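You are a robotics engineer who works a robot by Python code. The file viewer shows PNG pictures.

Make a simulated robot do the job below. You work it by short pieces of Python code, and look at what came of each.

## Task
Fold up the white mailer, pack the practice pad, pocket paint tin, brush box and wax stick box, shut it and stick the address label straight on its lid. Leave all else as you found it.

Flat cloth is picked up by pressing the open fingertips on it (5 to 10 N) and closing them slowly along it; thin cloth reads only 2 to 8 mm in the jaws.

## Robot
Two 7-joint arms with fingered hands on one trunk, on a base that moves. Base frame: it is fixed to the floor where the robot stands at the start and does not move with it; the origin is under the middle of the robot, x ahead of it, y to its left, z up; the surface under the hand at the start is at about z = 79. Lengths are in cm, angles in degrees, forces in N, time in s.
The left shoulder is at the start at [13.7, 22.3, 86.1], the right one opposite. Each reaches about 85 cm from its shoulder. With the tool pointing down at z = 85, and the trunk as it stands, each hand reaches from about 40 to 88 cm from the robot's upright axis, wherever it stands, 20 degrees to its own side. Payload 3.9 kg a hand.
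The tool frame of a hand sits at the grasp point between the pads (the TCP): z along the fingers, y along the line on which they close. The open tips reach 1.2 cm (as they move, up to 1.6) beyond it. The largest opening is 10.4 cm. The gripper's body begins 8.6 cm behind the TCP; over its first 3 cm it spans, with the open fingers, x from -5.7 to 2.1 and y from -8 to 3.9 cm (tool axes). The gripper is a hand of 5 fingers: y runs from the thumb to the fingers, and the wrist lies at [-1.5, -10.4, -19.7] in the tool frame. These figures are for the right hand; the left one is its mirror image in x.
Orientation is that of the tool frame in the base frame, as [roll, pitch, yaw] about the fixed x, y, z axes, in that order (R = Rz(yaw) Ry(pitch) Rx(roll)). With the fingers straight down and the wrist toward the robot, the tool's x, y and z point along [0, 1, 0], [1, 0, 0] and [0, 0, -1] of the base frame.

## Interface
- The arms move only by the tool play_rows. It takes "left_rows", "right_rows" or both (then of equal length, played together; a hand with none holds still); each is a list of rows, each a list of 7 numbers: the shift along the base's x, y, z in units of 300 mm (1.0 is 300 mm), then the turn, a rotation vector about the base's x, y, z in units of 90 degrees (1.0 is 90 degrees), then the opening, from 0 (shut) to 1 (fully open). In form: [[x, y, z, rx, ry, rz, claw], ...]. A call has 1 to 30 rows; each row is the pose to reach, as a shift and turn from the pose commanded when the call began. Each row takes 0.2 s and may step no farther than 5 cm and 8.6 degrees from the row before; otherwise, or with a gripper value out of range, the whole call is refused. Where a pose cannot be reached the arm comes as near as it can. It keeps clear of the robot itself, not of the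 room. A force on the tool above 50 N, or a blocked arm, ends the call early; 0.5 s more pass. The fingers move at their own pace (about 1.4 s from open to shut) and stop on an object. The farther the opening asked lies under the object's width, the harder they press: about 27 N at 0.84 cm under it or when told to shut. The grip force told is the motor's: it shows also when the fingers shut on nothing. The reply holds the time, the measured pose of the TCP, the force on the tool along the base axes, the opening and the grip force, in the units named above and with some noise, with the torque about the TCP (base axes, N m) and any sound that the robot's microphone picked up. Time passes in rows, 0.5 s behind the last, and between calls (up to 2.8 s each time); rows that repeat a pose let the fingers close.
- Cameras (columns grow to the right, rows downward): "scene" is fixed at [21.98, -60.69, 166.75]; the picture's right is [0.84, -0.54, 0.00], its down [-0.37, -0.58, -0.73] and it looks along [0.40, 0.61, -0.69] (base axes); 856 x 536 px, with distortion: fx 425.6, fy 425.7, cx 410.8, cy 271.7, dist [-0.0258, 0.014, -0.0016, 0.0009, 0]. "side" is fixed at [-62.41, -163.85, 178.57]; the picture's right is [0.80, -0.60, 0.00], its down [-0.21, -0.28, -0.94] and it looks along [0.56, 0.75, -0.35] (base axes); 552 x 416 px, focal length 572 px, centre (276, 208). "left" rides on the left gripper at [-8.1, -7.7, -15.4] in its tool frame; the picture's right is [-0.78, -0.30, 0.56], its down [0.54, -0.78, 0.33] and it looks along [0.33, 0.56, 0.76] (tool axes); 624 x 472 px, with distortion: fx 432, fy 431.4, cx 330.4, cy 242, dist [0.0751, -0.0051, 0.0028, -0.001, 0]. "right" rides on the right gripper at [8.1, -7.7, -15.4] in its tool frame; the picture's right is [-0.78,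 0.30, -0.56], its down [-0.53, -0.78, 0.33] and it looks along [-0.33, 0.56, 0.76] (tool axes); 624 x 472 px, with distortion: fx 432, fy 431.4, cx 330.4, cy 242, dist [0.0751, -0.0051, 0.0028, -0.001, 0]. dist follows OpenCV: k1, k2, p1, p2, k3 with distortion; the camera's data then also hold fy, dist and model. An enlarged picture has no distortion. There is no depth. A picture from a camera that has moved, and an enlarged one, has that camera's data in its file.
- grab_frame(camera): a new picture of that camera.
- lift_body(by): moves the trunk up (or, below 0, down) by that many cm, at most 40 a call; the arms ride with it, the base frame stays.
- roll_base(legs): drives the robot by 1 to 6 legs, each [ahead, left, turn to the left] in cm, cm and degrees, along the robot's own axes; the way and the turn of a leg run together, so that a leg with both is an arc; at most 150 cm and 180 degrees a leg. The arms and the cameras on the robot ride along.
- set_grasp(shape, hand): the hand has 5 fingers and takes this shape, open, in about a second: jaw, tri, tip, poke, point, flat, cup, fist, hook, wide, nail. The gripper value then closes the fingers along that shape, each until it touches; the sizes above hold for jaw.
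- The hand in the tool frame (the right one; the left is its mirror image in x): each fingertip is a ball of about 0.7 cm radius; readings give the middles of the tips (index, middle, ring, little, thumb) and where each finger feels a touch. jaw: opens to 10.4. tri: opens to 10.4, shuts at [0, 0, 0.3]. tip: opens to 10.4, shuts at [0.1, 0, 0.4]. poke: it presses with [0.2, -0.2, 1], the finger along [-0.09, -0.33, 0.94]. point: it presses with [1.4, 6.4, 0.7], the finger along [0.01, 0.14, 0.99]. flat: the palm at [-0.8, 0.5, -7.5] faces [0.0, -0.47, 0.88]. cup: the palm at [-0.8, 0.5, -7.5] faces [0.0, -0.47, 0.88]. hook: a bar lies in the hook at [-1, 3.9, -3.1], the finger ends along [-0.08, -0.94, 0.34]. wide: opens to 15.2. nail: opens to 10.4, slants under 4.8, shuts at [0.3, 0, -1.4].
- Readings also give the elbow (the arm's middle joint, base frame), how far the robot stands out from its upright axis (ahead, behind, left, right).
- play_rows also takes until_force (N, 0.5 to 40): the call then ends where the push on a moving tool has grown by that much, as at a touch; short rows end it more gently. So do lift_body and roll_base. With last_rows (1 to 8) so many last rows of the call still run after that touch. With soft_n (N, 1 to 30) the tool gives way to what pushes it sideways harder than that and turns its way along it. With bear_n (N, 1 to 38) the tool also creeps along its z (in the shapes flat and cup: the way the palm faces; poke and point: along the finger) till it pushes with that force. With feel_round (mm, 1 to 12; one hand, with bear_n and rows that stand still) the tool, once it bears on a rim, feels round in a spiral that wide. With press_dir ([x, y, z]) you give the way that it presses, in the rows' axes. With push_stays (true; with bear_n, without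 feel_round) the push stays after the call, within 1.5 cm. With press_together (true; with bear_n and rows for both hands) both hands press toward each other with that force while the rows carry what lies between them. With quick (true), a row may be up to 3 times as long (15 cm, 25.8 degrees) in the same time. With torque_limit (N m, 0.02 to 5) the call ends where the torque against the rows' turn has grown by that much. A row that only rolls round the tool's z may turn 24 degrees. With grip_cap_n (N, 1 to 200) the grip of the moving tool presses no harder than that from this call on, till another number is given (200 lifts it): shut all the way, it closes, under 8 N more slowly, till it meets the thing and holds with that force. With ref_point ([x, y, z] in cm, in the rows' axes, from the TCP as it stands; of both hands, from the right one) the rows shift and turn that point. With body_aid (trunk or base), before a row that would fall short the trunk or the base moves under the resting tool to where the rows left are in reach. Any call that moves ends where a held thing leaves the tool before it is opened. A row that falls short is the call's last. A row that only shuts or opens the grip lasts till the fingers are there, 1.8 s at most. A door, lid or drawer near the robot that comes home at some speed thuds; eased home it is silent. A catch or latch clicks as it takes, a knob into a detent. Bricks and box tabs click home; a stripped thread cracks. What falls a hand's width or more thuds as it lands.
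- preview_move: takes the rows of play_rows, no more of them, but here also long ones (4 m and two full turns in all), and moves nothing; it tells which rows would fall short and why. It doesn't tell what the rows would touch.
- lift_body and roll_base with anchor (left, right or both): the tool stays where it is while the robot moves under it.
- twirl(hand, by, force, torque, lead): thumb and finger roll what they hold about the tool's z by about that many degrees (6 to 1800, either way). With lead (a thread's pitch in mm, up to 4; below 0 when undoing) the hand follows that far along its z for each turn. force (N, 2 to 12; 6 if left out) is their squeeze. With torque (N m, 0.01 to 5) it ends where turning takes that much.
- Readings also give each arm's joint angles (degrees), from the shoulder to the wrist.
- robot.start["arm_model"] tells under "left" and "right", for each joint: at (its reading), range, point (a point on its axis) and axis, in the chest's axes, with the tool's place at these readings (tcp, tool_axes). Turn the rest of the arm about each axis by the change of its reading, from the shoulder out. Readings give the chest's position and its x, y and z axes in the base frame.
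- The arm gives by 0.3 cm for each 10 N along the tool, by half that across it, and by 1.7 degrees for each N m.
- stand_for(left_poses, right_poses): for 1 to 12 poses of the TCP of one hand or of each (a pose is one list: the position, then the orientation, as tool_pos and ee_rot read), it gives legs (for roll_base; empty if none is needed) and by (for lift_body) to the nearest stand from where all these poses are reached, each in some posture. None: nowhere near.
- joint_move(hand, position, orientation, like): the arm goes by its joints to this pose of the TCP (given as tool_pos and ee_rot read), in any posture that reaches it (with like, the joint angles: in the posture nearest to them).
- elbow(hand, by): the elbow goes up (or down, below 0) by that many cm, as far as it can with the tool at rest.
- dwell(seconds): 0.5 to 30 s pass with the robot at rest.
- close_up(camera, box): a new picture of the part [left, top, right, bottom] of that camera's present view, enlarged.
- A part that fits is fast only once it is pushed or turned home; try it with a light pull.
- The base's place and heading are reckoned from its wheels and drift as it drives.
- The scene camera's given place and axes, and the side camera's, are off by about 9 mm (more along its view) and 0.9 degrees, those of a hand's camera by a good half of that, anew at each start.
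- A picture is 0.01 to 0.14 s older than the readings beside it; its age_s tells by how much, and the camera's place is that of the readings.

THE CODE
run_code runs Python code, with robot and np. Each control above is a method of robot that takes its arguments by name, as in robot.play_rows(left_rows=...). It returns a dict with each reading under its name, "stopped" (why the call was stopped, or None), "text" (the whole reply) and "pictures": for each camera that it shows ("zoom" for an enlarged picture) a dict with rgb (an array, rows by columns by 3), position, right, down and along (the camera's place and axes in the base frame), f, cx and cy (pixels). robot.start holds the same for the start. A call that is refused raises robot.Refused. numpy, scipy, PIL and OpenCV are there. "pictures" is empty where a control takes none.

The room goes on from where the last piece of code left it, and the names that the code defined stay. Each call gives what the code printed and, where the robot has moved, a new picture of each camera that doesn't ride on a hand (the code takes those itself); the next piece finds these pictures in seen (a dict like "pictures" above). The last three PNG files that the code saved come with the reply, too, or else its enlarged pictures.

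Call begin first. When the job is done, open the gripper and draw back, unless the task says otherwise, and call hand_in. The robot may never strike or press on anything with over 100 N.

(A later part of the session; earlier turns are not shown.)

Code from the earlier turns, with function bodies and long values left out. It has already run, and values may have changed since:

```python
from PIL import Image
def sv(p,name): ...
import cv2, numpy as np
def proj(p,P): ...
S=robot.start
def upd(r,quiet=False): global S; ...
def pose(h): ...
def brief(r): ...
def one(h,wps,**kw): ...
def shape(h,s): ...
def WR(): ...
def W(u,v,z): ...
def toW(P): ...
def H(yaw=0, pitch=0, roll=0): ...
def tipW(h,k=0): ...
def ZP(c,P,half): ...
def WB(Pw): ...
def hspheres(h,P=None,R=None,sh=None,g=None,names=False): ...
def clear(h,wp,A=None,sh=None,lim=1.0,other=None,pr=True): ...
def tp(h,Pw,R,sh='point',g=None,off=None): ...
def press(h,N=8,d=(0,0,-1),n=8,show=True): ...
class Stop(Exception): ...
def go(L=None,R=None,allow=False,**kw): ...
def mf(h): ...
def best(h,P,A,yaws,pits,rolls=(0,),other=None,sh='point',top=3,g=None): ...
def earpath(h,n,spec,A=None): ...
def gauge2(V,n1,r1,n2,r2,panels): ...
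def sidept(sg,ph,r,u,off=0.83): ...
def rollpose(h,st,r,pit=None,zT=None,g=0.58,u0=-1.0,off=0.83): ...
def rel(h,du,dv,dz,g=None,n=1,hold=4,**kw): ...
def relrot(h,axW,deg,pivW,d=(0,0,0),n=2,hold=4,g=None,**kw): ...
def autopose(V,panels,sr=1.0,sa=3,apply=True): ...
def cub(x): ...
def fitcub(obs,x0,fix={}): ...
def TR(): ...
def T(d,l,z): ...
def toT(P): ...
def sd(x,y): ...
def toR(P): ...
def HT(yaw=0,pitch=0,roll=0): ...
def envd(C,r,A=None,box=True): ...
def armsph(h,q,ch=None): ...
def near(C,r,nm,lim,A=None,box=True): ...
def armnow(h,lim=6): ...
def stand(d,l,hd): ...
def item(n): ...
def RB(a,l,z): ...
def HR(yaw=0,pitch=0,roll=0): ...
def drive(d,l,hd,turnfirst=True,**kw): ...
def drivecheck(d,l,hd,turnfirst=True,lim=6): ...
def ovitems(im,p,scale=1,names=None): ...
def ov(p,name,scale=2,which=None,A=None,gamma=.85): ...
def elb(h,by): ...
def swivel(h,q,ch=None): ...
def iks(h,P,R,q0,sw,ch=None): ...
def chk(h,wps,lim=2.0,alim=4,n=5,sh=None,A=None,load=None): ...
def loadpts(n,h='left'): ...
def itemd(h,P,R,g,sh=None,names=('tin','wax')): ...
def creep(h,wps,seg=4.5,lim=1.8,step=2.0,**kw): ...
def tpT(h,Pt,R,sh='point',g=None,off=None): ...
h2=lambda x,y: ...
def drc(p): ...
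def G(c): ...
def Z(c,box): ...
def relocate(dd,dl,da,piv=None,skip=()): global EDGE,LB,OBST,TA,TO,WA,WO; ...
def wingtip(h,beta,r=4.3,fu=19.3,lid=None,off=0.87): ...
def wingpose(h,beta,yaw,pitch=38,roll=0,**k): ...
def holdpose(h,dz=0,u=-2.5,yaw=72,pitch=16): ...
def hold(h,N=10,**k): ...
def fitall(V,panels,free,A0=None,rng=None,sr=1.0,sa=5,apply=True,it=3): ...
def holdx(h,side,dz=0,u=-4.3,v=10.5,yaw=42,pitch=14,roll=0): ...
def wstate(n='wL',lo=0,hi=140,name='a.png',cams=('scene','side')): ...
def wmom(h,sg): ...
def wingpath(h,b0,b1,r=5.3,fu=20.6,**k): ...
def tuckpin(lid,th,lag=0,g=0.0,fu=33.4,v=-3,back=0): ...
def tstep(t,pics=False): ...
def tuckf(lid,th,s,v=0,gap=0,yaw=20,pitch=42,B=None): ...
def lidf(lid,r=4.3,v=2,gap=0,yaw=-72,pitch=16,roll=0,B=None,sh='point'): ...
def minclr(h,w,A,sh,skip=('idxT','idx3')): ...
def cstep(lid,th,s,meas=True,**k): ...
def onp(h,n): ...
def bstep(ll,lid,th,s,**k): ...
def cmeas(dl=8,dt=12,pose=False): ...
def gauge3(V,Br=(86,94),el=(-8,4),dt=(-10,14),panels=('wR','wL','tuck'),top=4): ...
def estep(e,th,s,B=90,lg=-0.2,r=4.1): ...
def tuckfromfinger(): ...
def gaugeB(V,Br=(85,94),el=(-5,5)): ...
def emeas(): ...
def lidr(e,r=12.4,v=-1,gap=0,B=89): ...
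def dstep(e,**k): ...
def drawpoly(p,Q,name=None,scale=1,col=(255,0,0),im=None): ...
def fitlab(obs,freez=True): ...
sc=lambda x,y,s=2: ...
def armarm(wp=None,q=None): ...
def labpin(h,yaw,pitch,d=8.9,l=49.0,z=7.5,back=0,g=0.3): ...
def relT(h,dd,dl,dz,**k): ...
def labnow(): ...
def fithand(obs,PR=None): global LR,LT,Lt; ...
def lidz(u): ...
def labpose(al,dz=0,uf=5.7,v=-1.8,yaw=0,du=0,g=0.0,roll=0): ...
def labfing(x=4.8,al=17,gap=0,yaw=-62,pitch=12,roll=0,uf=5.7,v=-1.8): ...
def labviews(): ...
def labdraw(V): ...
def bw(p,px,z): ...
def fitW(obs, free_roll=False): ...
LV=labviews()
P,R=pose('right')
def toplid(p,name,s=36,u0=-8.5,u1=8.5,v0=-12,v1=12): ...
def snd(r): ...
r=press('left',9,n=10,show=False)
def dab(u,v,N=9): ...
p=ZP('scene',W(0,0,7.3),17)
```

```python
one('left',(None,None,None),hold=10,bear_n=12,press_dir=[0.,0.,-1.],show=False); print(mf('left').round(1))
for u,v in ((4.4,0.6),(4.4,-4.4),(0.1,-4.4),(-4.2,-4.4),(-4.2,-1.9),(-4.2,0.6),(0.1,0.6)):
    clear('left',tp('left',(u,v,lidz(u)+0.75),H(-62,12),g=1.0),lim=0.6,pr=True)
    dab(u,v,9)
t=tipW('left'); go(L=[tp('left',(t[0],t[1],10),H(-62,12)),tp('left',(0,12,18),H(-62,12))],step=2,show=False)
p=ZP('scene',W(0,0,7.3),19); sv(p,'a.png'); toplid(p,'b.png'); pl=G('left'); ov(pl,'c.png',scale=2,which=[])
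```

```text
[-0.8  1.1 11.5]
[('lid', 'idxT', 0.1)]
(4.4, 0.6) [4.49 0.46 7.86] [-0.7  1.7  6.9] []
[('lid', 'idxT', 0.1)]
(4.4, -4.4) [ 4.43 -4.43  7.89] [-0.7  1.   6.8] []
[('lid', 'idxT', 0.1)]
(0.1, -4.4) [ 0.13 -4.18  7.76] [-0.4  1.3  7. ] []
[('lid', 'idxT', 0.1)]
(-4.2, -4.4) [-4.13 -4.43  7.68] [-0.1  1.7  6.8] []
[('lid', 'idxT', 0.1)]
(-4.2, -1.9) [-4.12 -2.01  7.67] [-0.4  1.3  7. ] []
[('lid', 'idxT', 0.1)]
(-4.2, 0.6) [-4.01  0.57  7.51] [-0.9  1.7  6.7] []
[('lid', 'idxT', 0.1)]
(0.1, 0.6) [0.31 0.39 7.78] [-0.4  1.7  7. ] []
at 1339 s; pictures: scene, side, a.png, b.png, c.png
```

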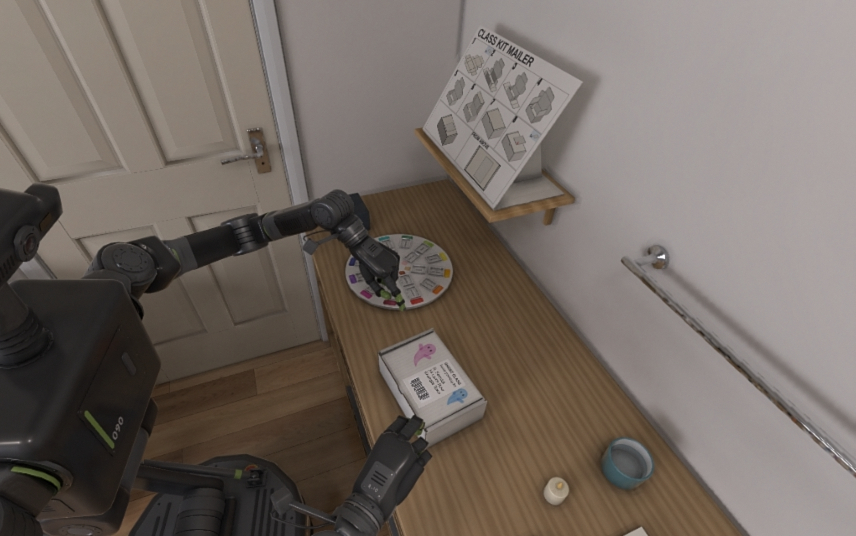

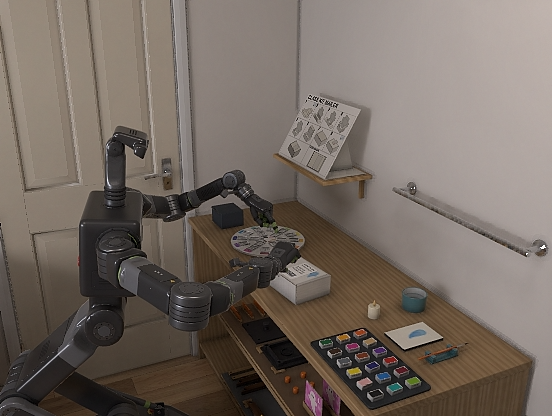

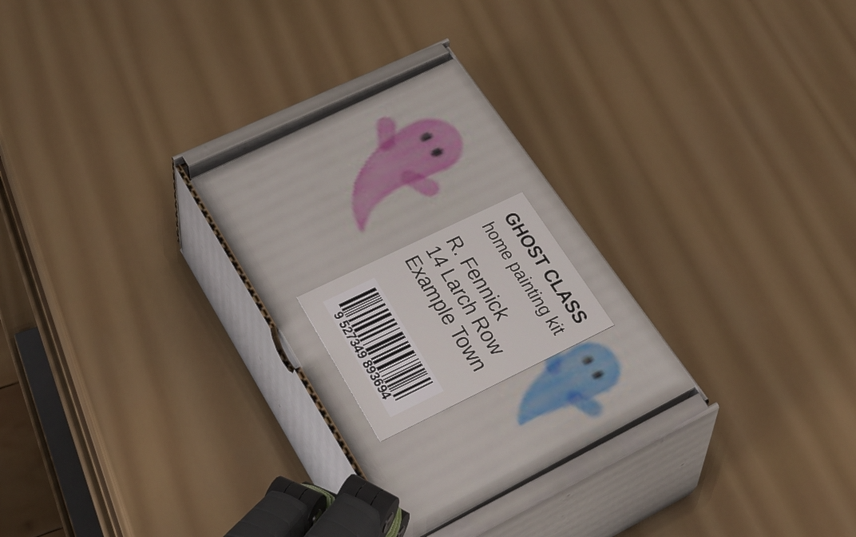

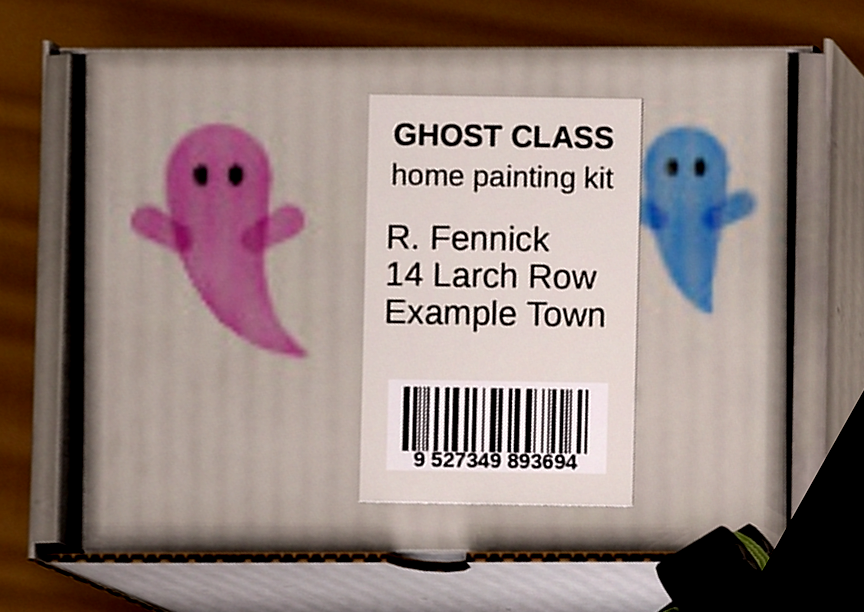

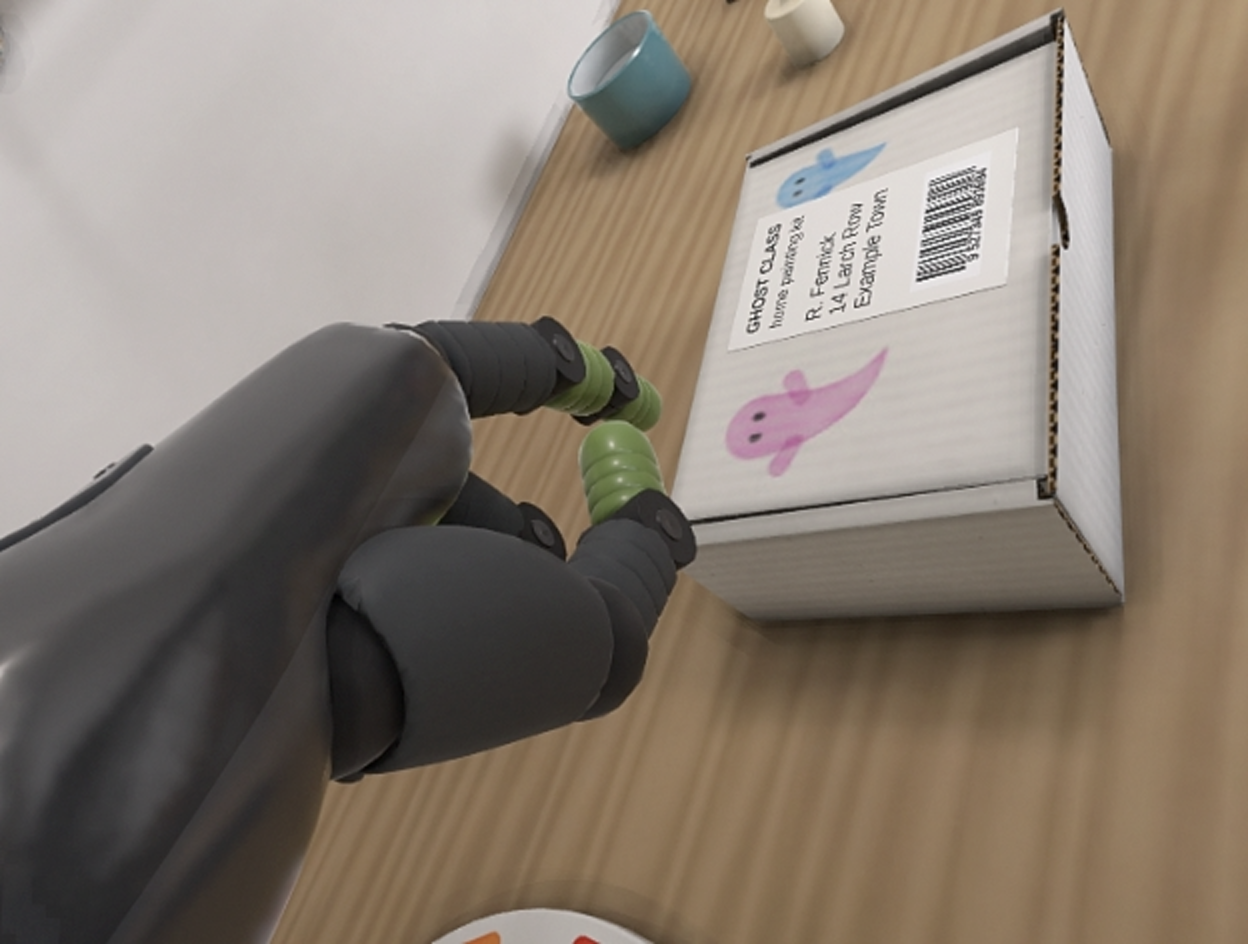

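```python
shape('right','point')
Rr=H(55,18)
wr=[tp('right',(-5,-12,15),Rr),tp('right',(-2.5,-7.8,9.5),Rr),tp('right',(-2.5,-7.8,8.3),Rr)]
chk('right',wr,lim=0.8); clear('right',(*wr[-1][:2],1.0),lim=1.5,other=(*tp('left',(-2,-1.9,7.8),H(-62,12))[:2],1.0,'point'))
go(R=wr,step=2,hold=1,show=False)
rel('right',0,0,-1.1,n=8,hold=0,until_force=2.5); press('right',8,n=12,show=False); print('R',mf('right').round(1),tipW('right').round(2))
go(L=[tp('left',(-1,3,12),H(-62,12)),tp('left',(-1.5,-1.9,9.3),H(-62,12)),tp('left',(-1.5,-1.9,8.3),H(-62,12))],step=2,hold=1,show=False)
rel('left',0,0,-1.1,n=8,hold=0,until_force=2); one('left',(None,None,None),hold=6,bear_n=4,press_dir=[0.,0.,-1.],show=False)
pA=ZP('scene',W(0,0,7.3),15); print(armarm(),mf('left').round(1),tipW('left').round(2))
for i in range(2):
    r=rel('left',0.45,0,0,n=4,hold=2,bear_n=4,press_dir=[0.,0.,-1.]); print('L',mf('left').round(1),tipW('left').round(2),'R',mf('right').round(1))
pB=ZP('scene',W(0,0,7.3),15); sv(pB,'a.png')
d=np.abs(pA['rgb'].astype(int)-pB['rgb'].astype(int)).clip(0,80)*3; Image.fromarray(d.astype(np.uint8)).save('b.png')
```

```text
0 [95, 33, -95, 64, -39, 52, 114] err 0.0 {}
1 [90, 26, -95, 59, -40, 47, 112] err 0.0 {}
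2 [89, 25, -95, 58, -40, 47, 111] err 0.0 {'lid/idx': 0.5}
[('lid', 'idxT', 0.5)]
R [-0.8 -0.5  6.8] [-2.58 -7.95  7.56]
(4.7, 'idxT', 'idxT') [-0.4 -0.5  2.7] [-1.51 -1.95  7.83]
L [-2.7  0.1  4.4] [-1.01 -1.92  7.8 ] R [0.  1.1 8.1]
L [-2.7 -0.3  4.1] [-0.77 -1.96  7.83] R [0.4 1.4 7.8]
at 1359 s; pictures: scene, side, a.png, b.png
```

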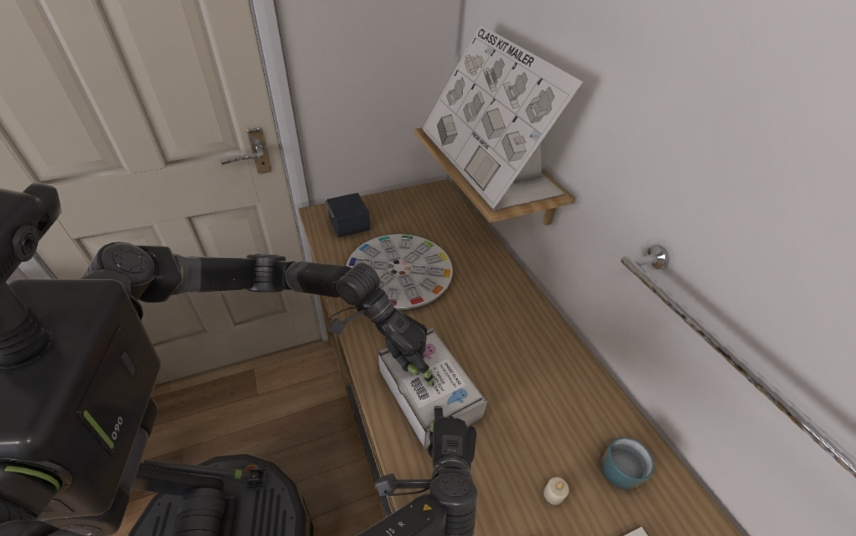

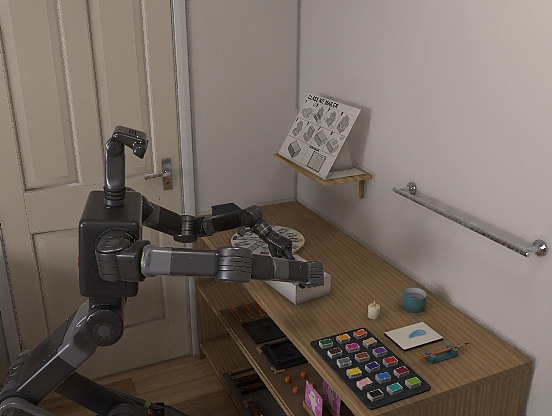

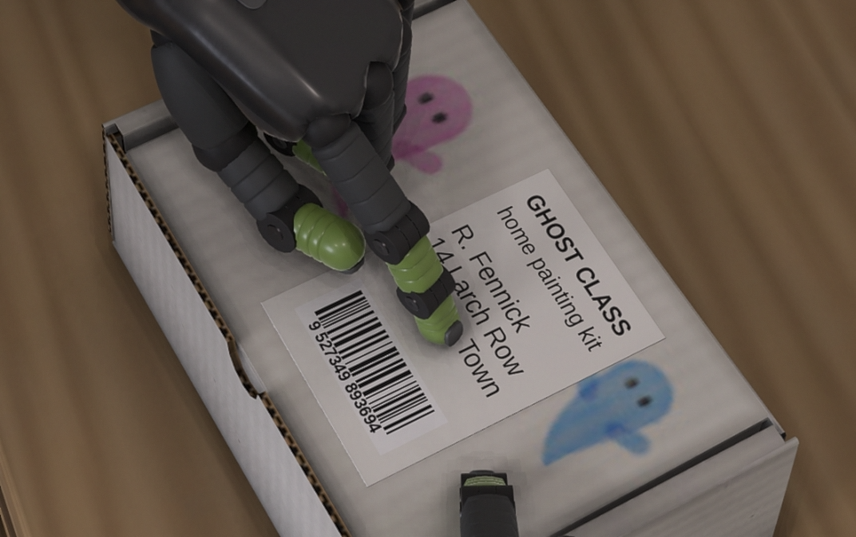

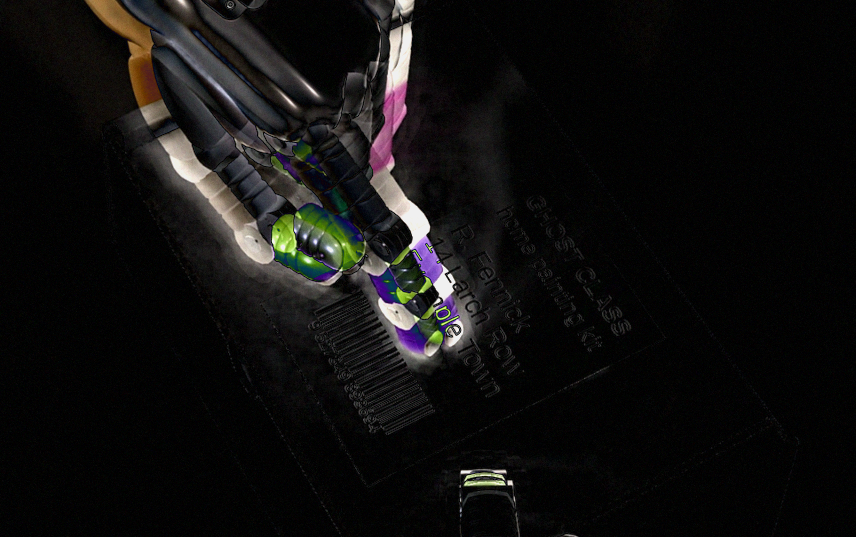

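```python
press('right',10,n=6,show=False)
def rub(u,v,N=4.5):
    t=tipW('left'); d=np.array([u-t[0],v-t[1]]); n=int(np.ceil(np.linalg.norm(d)/0.45))
    r=rel('left',d[0],d[1],lidz(u)-lidz(t[0]),n=n,hold=2,bear_n=N,press_dir=[0.,0.,-1.]); print('L',mf('left').round(1),tipW('left').round(2),'R',mf('right').round(1),armarm(),r['stopped'])
    if r['stopped']: raise Stop(r['stopped'])
for u,v in ((4.6,-1.9),(4.6,0.6),(-4.2,0.6),(-4.2,-4.0),(4.6,-4.2)): rub(u,v)
t=tipW('left'); go(L=[tp('left',(t[0],t[1],10),H(-62,12)),tp('left',(0,12,18),H(-62,12))],step=2,show=False)
t=tipW('right'); go(R=[tp('right',(t[0],t[1],10),Rr),tp('right',(-7,-18,19),H(45,25))],step=2,show=False)
p=ZP('scene',W(0,0,7.3),19); sv(p,'a.png'); toplid(p,'b.png'); ov(G('right'),'c.png',scale=2,which=[])
```

```text
L [-2.1 -0.8  3.6] [ 4.45 -1.9   7.99] R [-0.5  0.7 10.4] (7.9, 'idxT', 'idxT') None
L [ 0.4 -2.4  4.3] [4.89 0.51 8.  ] R [-0.4  0.5 10.2] (10.0, 'idxT', 'idxT') None
L [2.1 0.  4.3] [-4.22  0.72  7.7 ] R [-1.2 -0.1 10.3] (7.5, 'idxT', 'idxT') None
L [-0.1  2.2  3.8] [-4.14 -3.91  7.71] R [-0.2  0.4 10. ] (3.0, 'idxT', 'idxT') None
L [-2.7 -0.1  4.7] [ 4.2  -4.34  7.99] R [ 0.5  0.9 10.3] (6.4, 'idxT', 'idxT') None
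at 1385 s; pictures: scene, side, a.png, b.png, c.png
```

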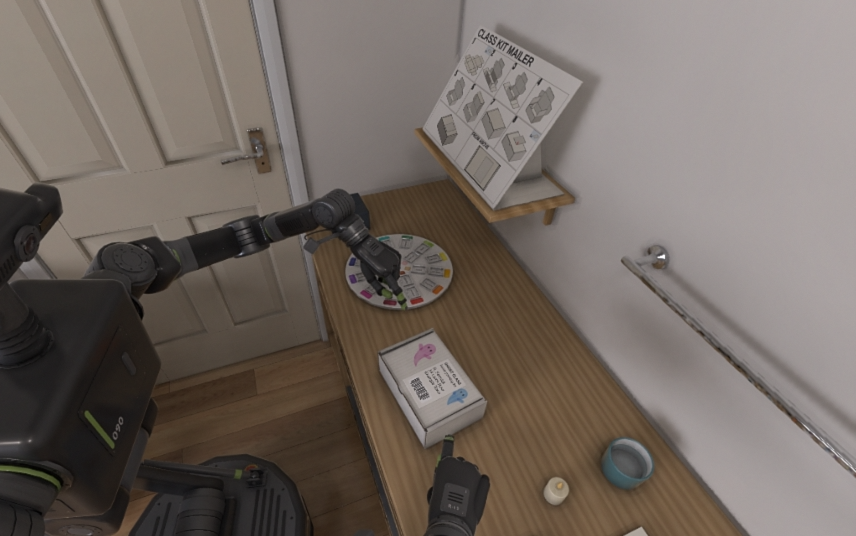

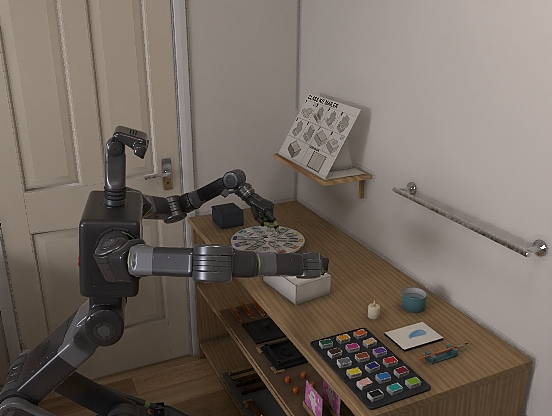

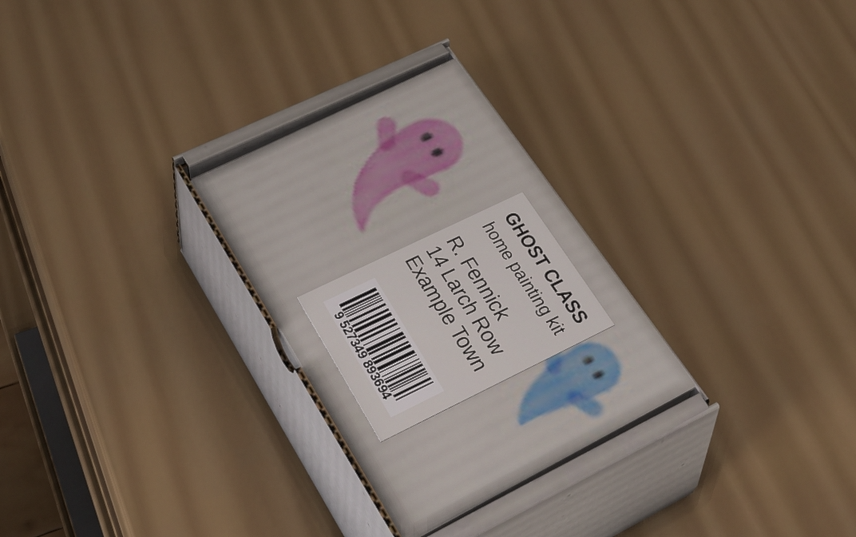

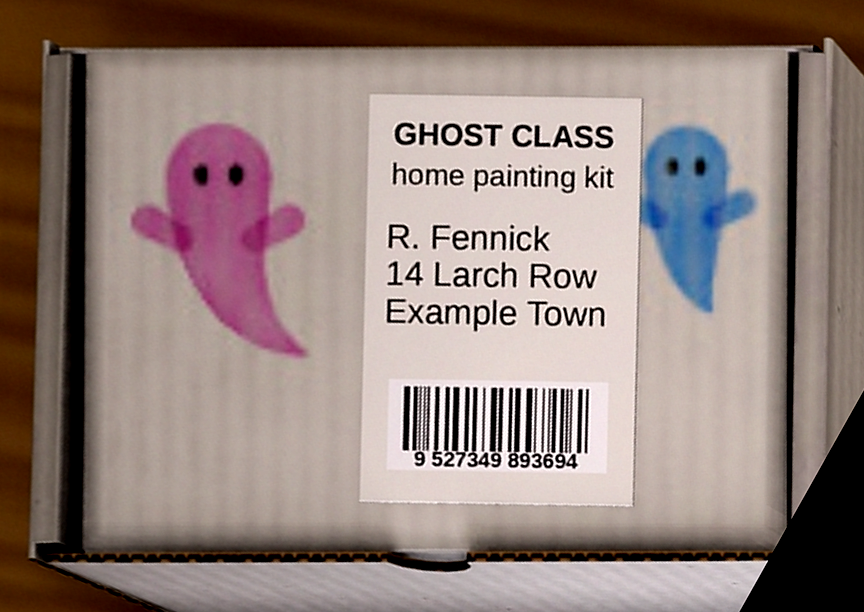

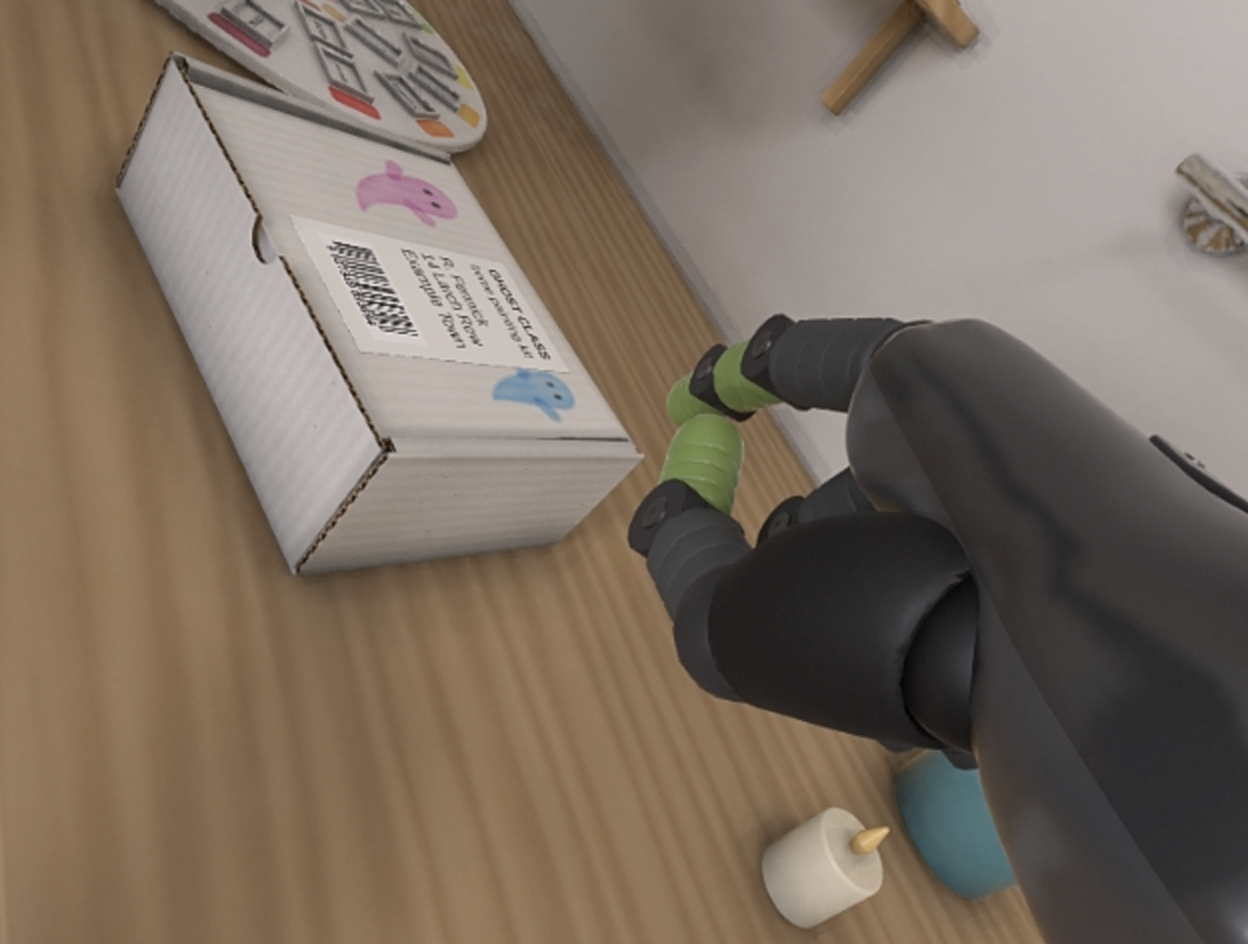

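```python
wl=[tp('left',(-9,20,22),H(-55,18))]; wr=[tp('right',(-12,-22,22),H(35,25))]
chk('left',wl,alim=6); chk('right',wr,alim=6)
go(L=wl,show=False); go(R=wr,show=False)
shape('left','jaw'); shape('right','jaw')
w=drivecheck(-52,-16,-5,turnfirst=False,lim=8)
if not w or min(x[1] for x in w.values())>3: drive(-52,-16,-5,turnfirst=False)
pA=ZP('scene',W(0,0,5),21)
upd(robot.dwell(seconds=20)); brief(S)
pB=ZP('scene',W(0,0,5),21); print('change in 20 s',np.abs(cv2.GaussianBlur(pA['rgb'],(0,0),1.5).astype(int)-cv2.GaussianBlur(pB['rgb'],(0,0),1.5).astype(int)).max())
sv(pB,'a.png')
s0=robot.start['pictures']; print(s0.keys())
g1=robot.grab_frame(camera='scene')['pictures']['scene']['rgb']; g2=robot.grab_frame(camera='side')['pictures']['side']['rgb']
Image.fromarray(np.vstack([s0['scene']['rgb'],g1])).save('b.png')
Image.fromarray(cv2.resize(np.vstack([s0['side']['rgb'][150:,150:],g2[150:,150:]]),None,fx=2,fy=2,interpolation=cv2.INTER_CUBIC)).save('c.png')
```

```text
0 [14, 63, 18, 129, 83, -72, 1] err 0.0 {}
0 [129, 54, -136, 92, -8, 28, 105] err 0.0 {}
drive near: {}
t=1392.3 stopped=None
 L pos[36.59, 11.81, 99.22] rot[161.8, 0.1, 41.3] F[0.9, 0.6, 0.2] w=10.14 gf=0.1 q[7, 70, 20, 129, 85, -64, 2]
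 R pos[37.65, -40.36, 98.41] rot[154.8, 0.1, 131.1] F[0.3, -0.7, -1.2] w=10.39 gf=0.1 q[125, 56, -130, 92, -15, 29, 110]
[-11.57, -5.22, -15.7] T [-52.05 -15.66] -4.5 [63.7, 40.4, 61.0, 56.2]
t=1412.3 stopped=None
 L pos[36.57, 11.8, 99.2] rot[161.8, 0.1, 41.3] F[0.1, 0.0, -0.4] w=10.14 gf=0.1 q[7, 70, 20, 129, 85, -64, 2]
 R pos[37.65, -40.36, 98.41] rot[154.8, 0.1, 131.1] F[0.9, -0.5, 0.5] w=10.39 gf=0.1 q[125, 56, -130, 92, -15, 29, 110]
 left_mean force: [0.0, 0.04, -0.01] | right_mean force: [-0.03, 0.07, 0.03]
change in 20 s 30
dict_keys(['scene', 'right', 'left', 'side'])
at 1412 s; pictures: scene, side, a.png, b.png, c.png
```

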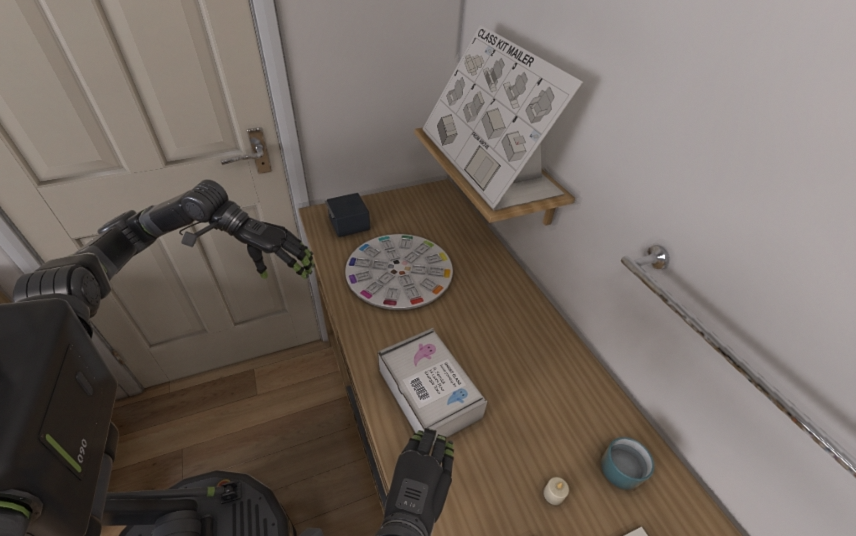

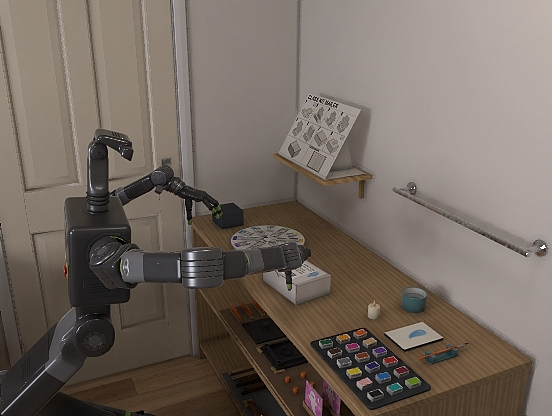

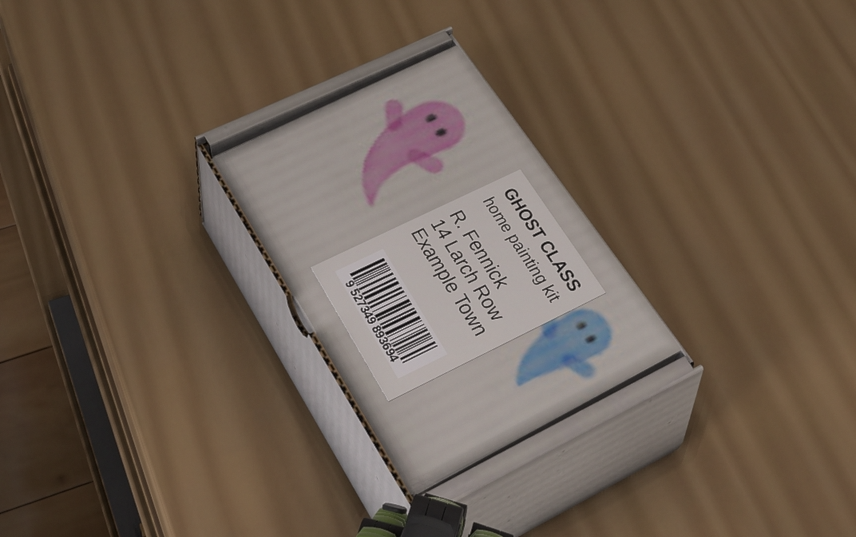

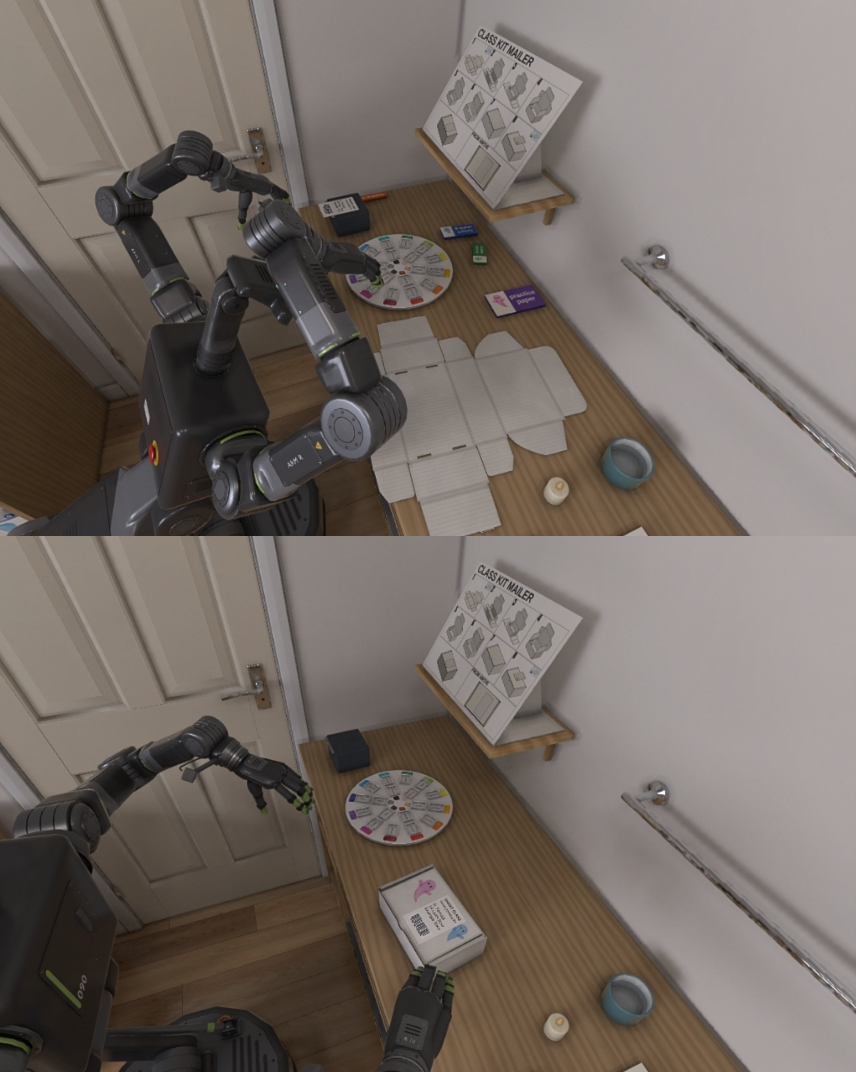

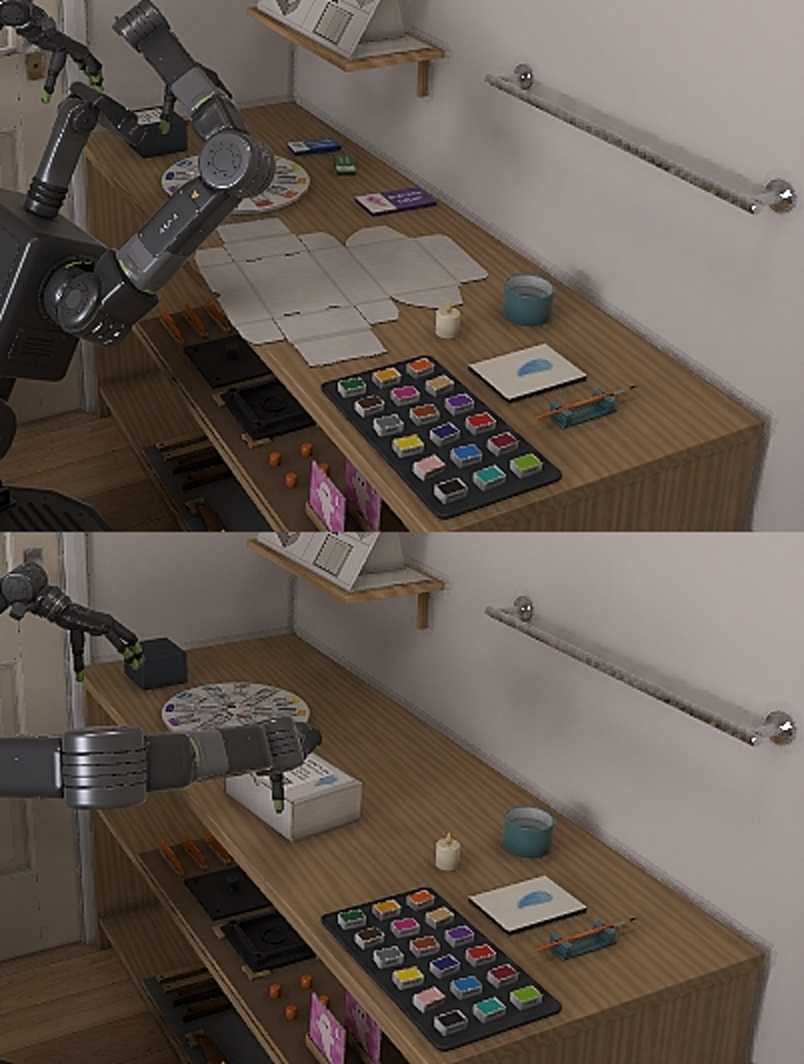

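```python
def dif(a,b): return np.abs(cv2.GaussianBlur(a['rgb'],(0,0),1.5).astype(int)-cv2.GaussianBlur(b['rgb'],(0,0),1.5).astype(int)).max(2)
d=dif(pA,pB); print(np.unravel_index(d.argmax(),d.shape),d[:480].max())
upd(robot.dwell(seconds=30)); pC=ZP('scene',W(0,0,5),21); d2=dif(pB,pC); print(d2.max(),d2[:480].max())
g=lambda p: cv2.cvtColor(p['rgb'],cv2.COLOR_RGB2GRAY).astype(np.float32)[240:400,320:460]
print('label near-end shift px',cv2.phaseCorrelate(g(pA),g(pB))[0],cv2.phaseCorrelate(g(pB),g(pC))[0])
Image.fromarray(np.vstack([(d*8).clip(0,255),(d2*8).clip(0,255)]).astype(np.uint8)).save('a.png'); sv(pC,'b.png')
print(near(*hspheres('left',names=True),20),near(*hspheres('right',names=True),14))
```

```text
(np.int64(508), np.int64(406)) 2
2 2
label near-end shift px (0.003878833210819721, 0.0038169648668002765) (0.009375238673797526, -0.011041660233573225)
[] []
at 1442 s; pictures: scene, side, a.png, b.png
```

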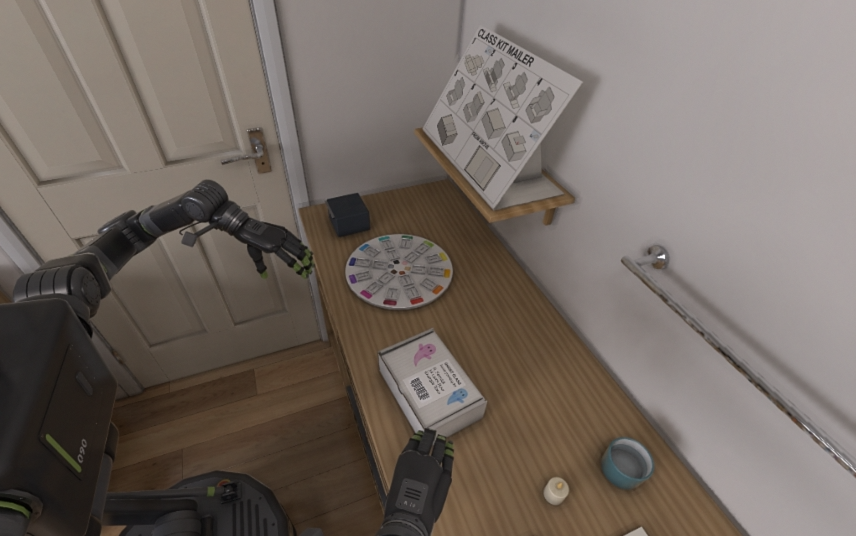

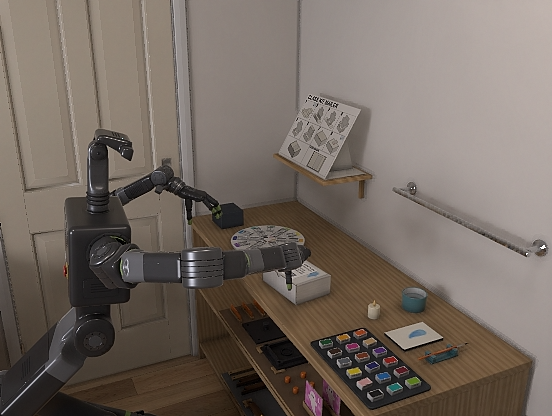

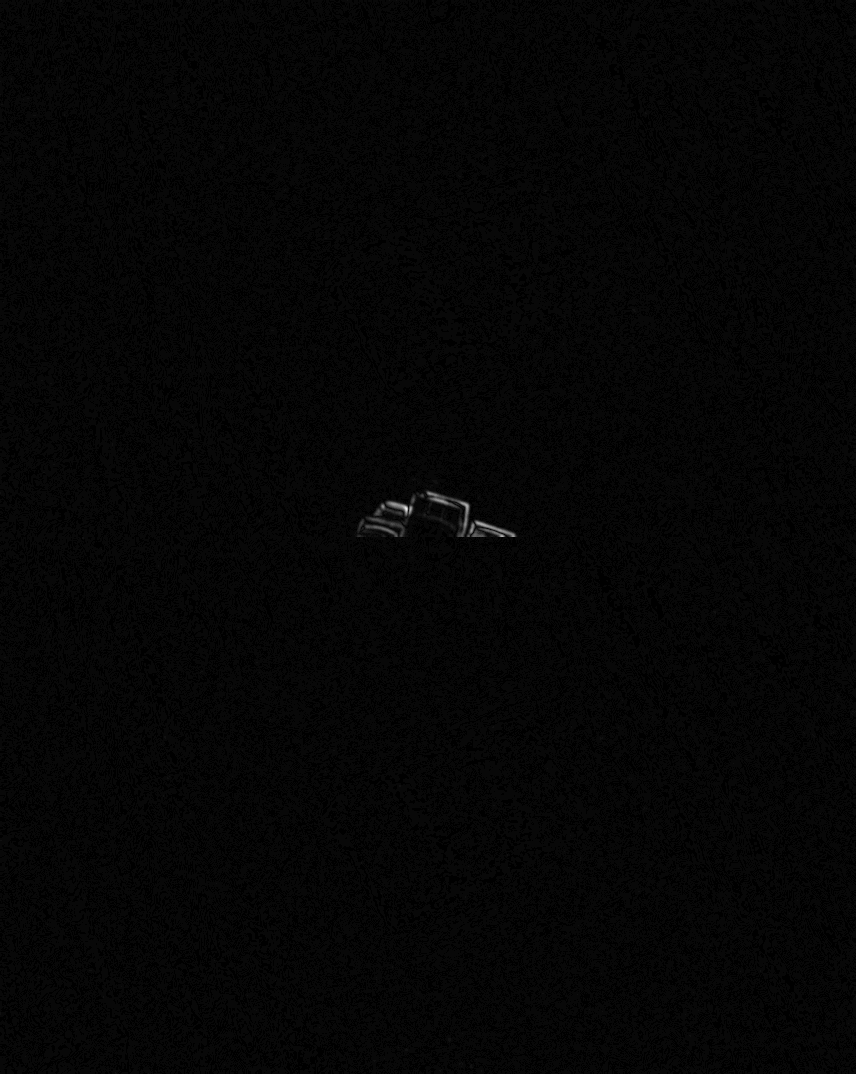

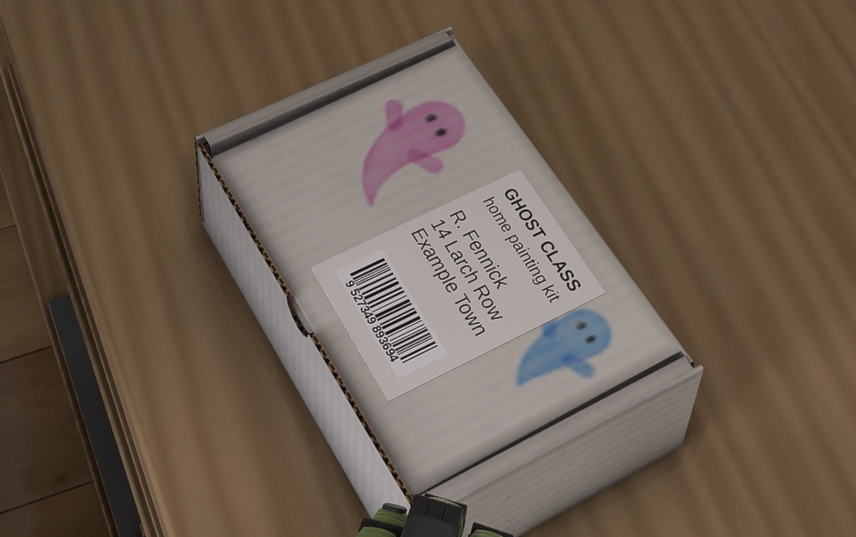

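Request:
hand_in()

```text
Handed in.
```

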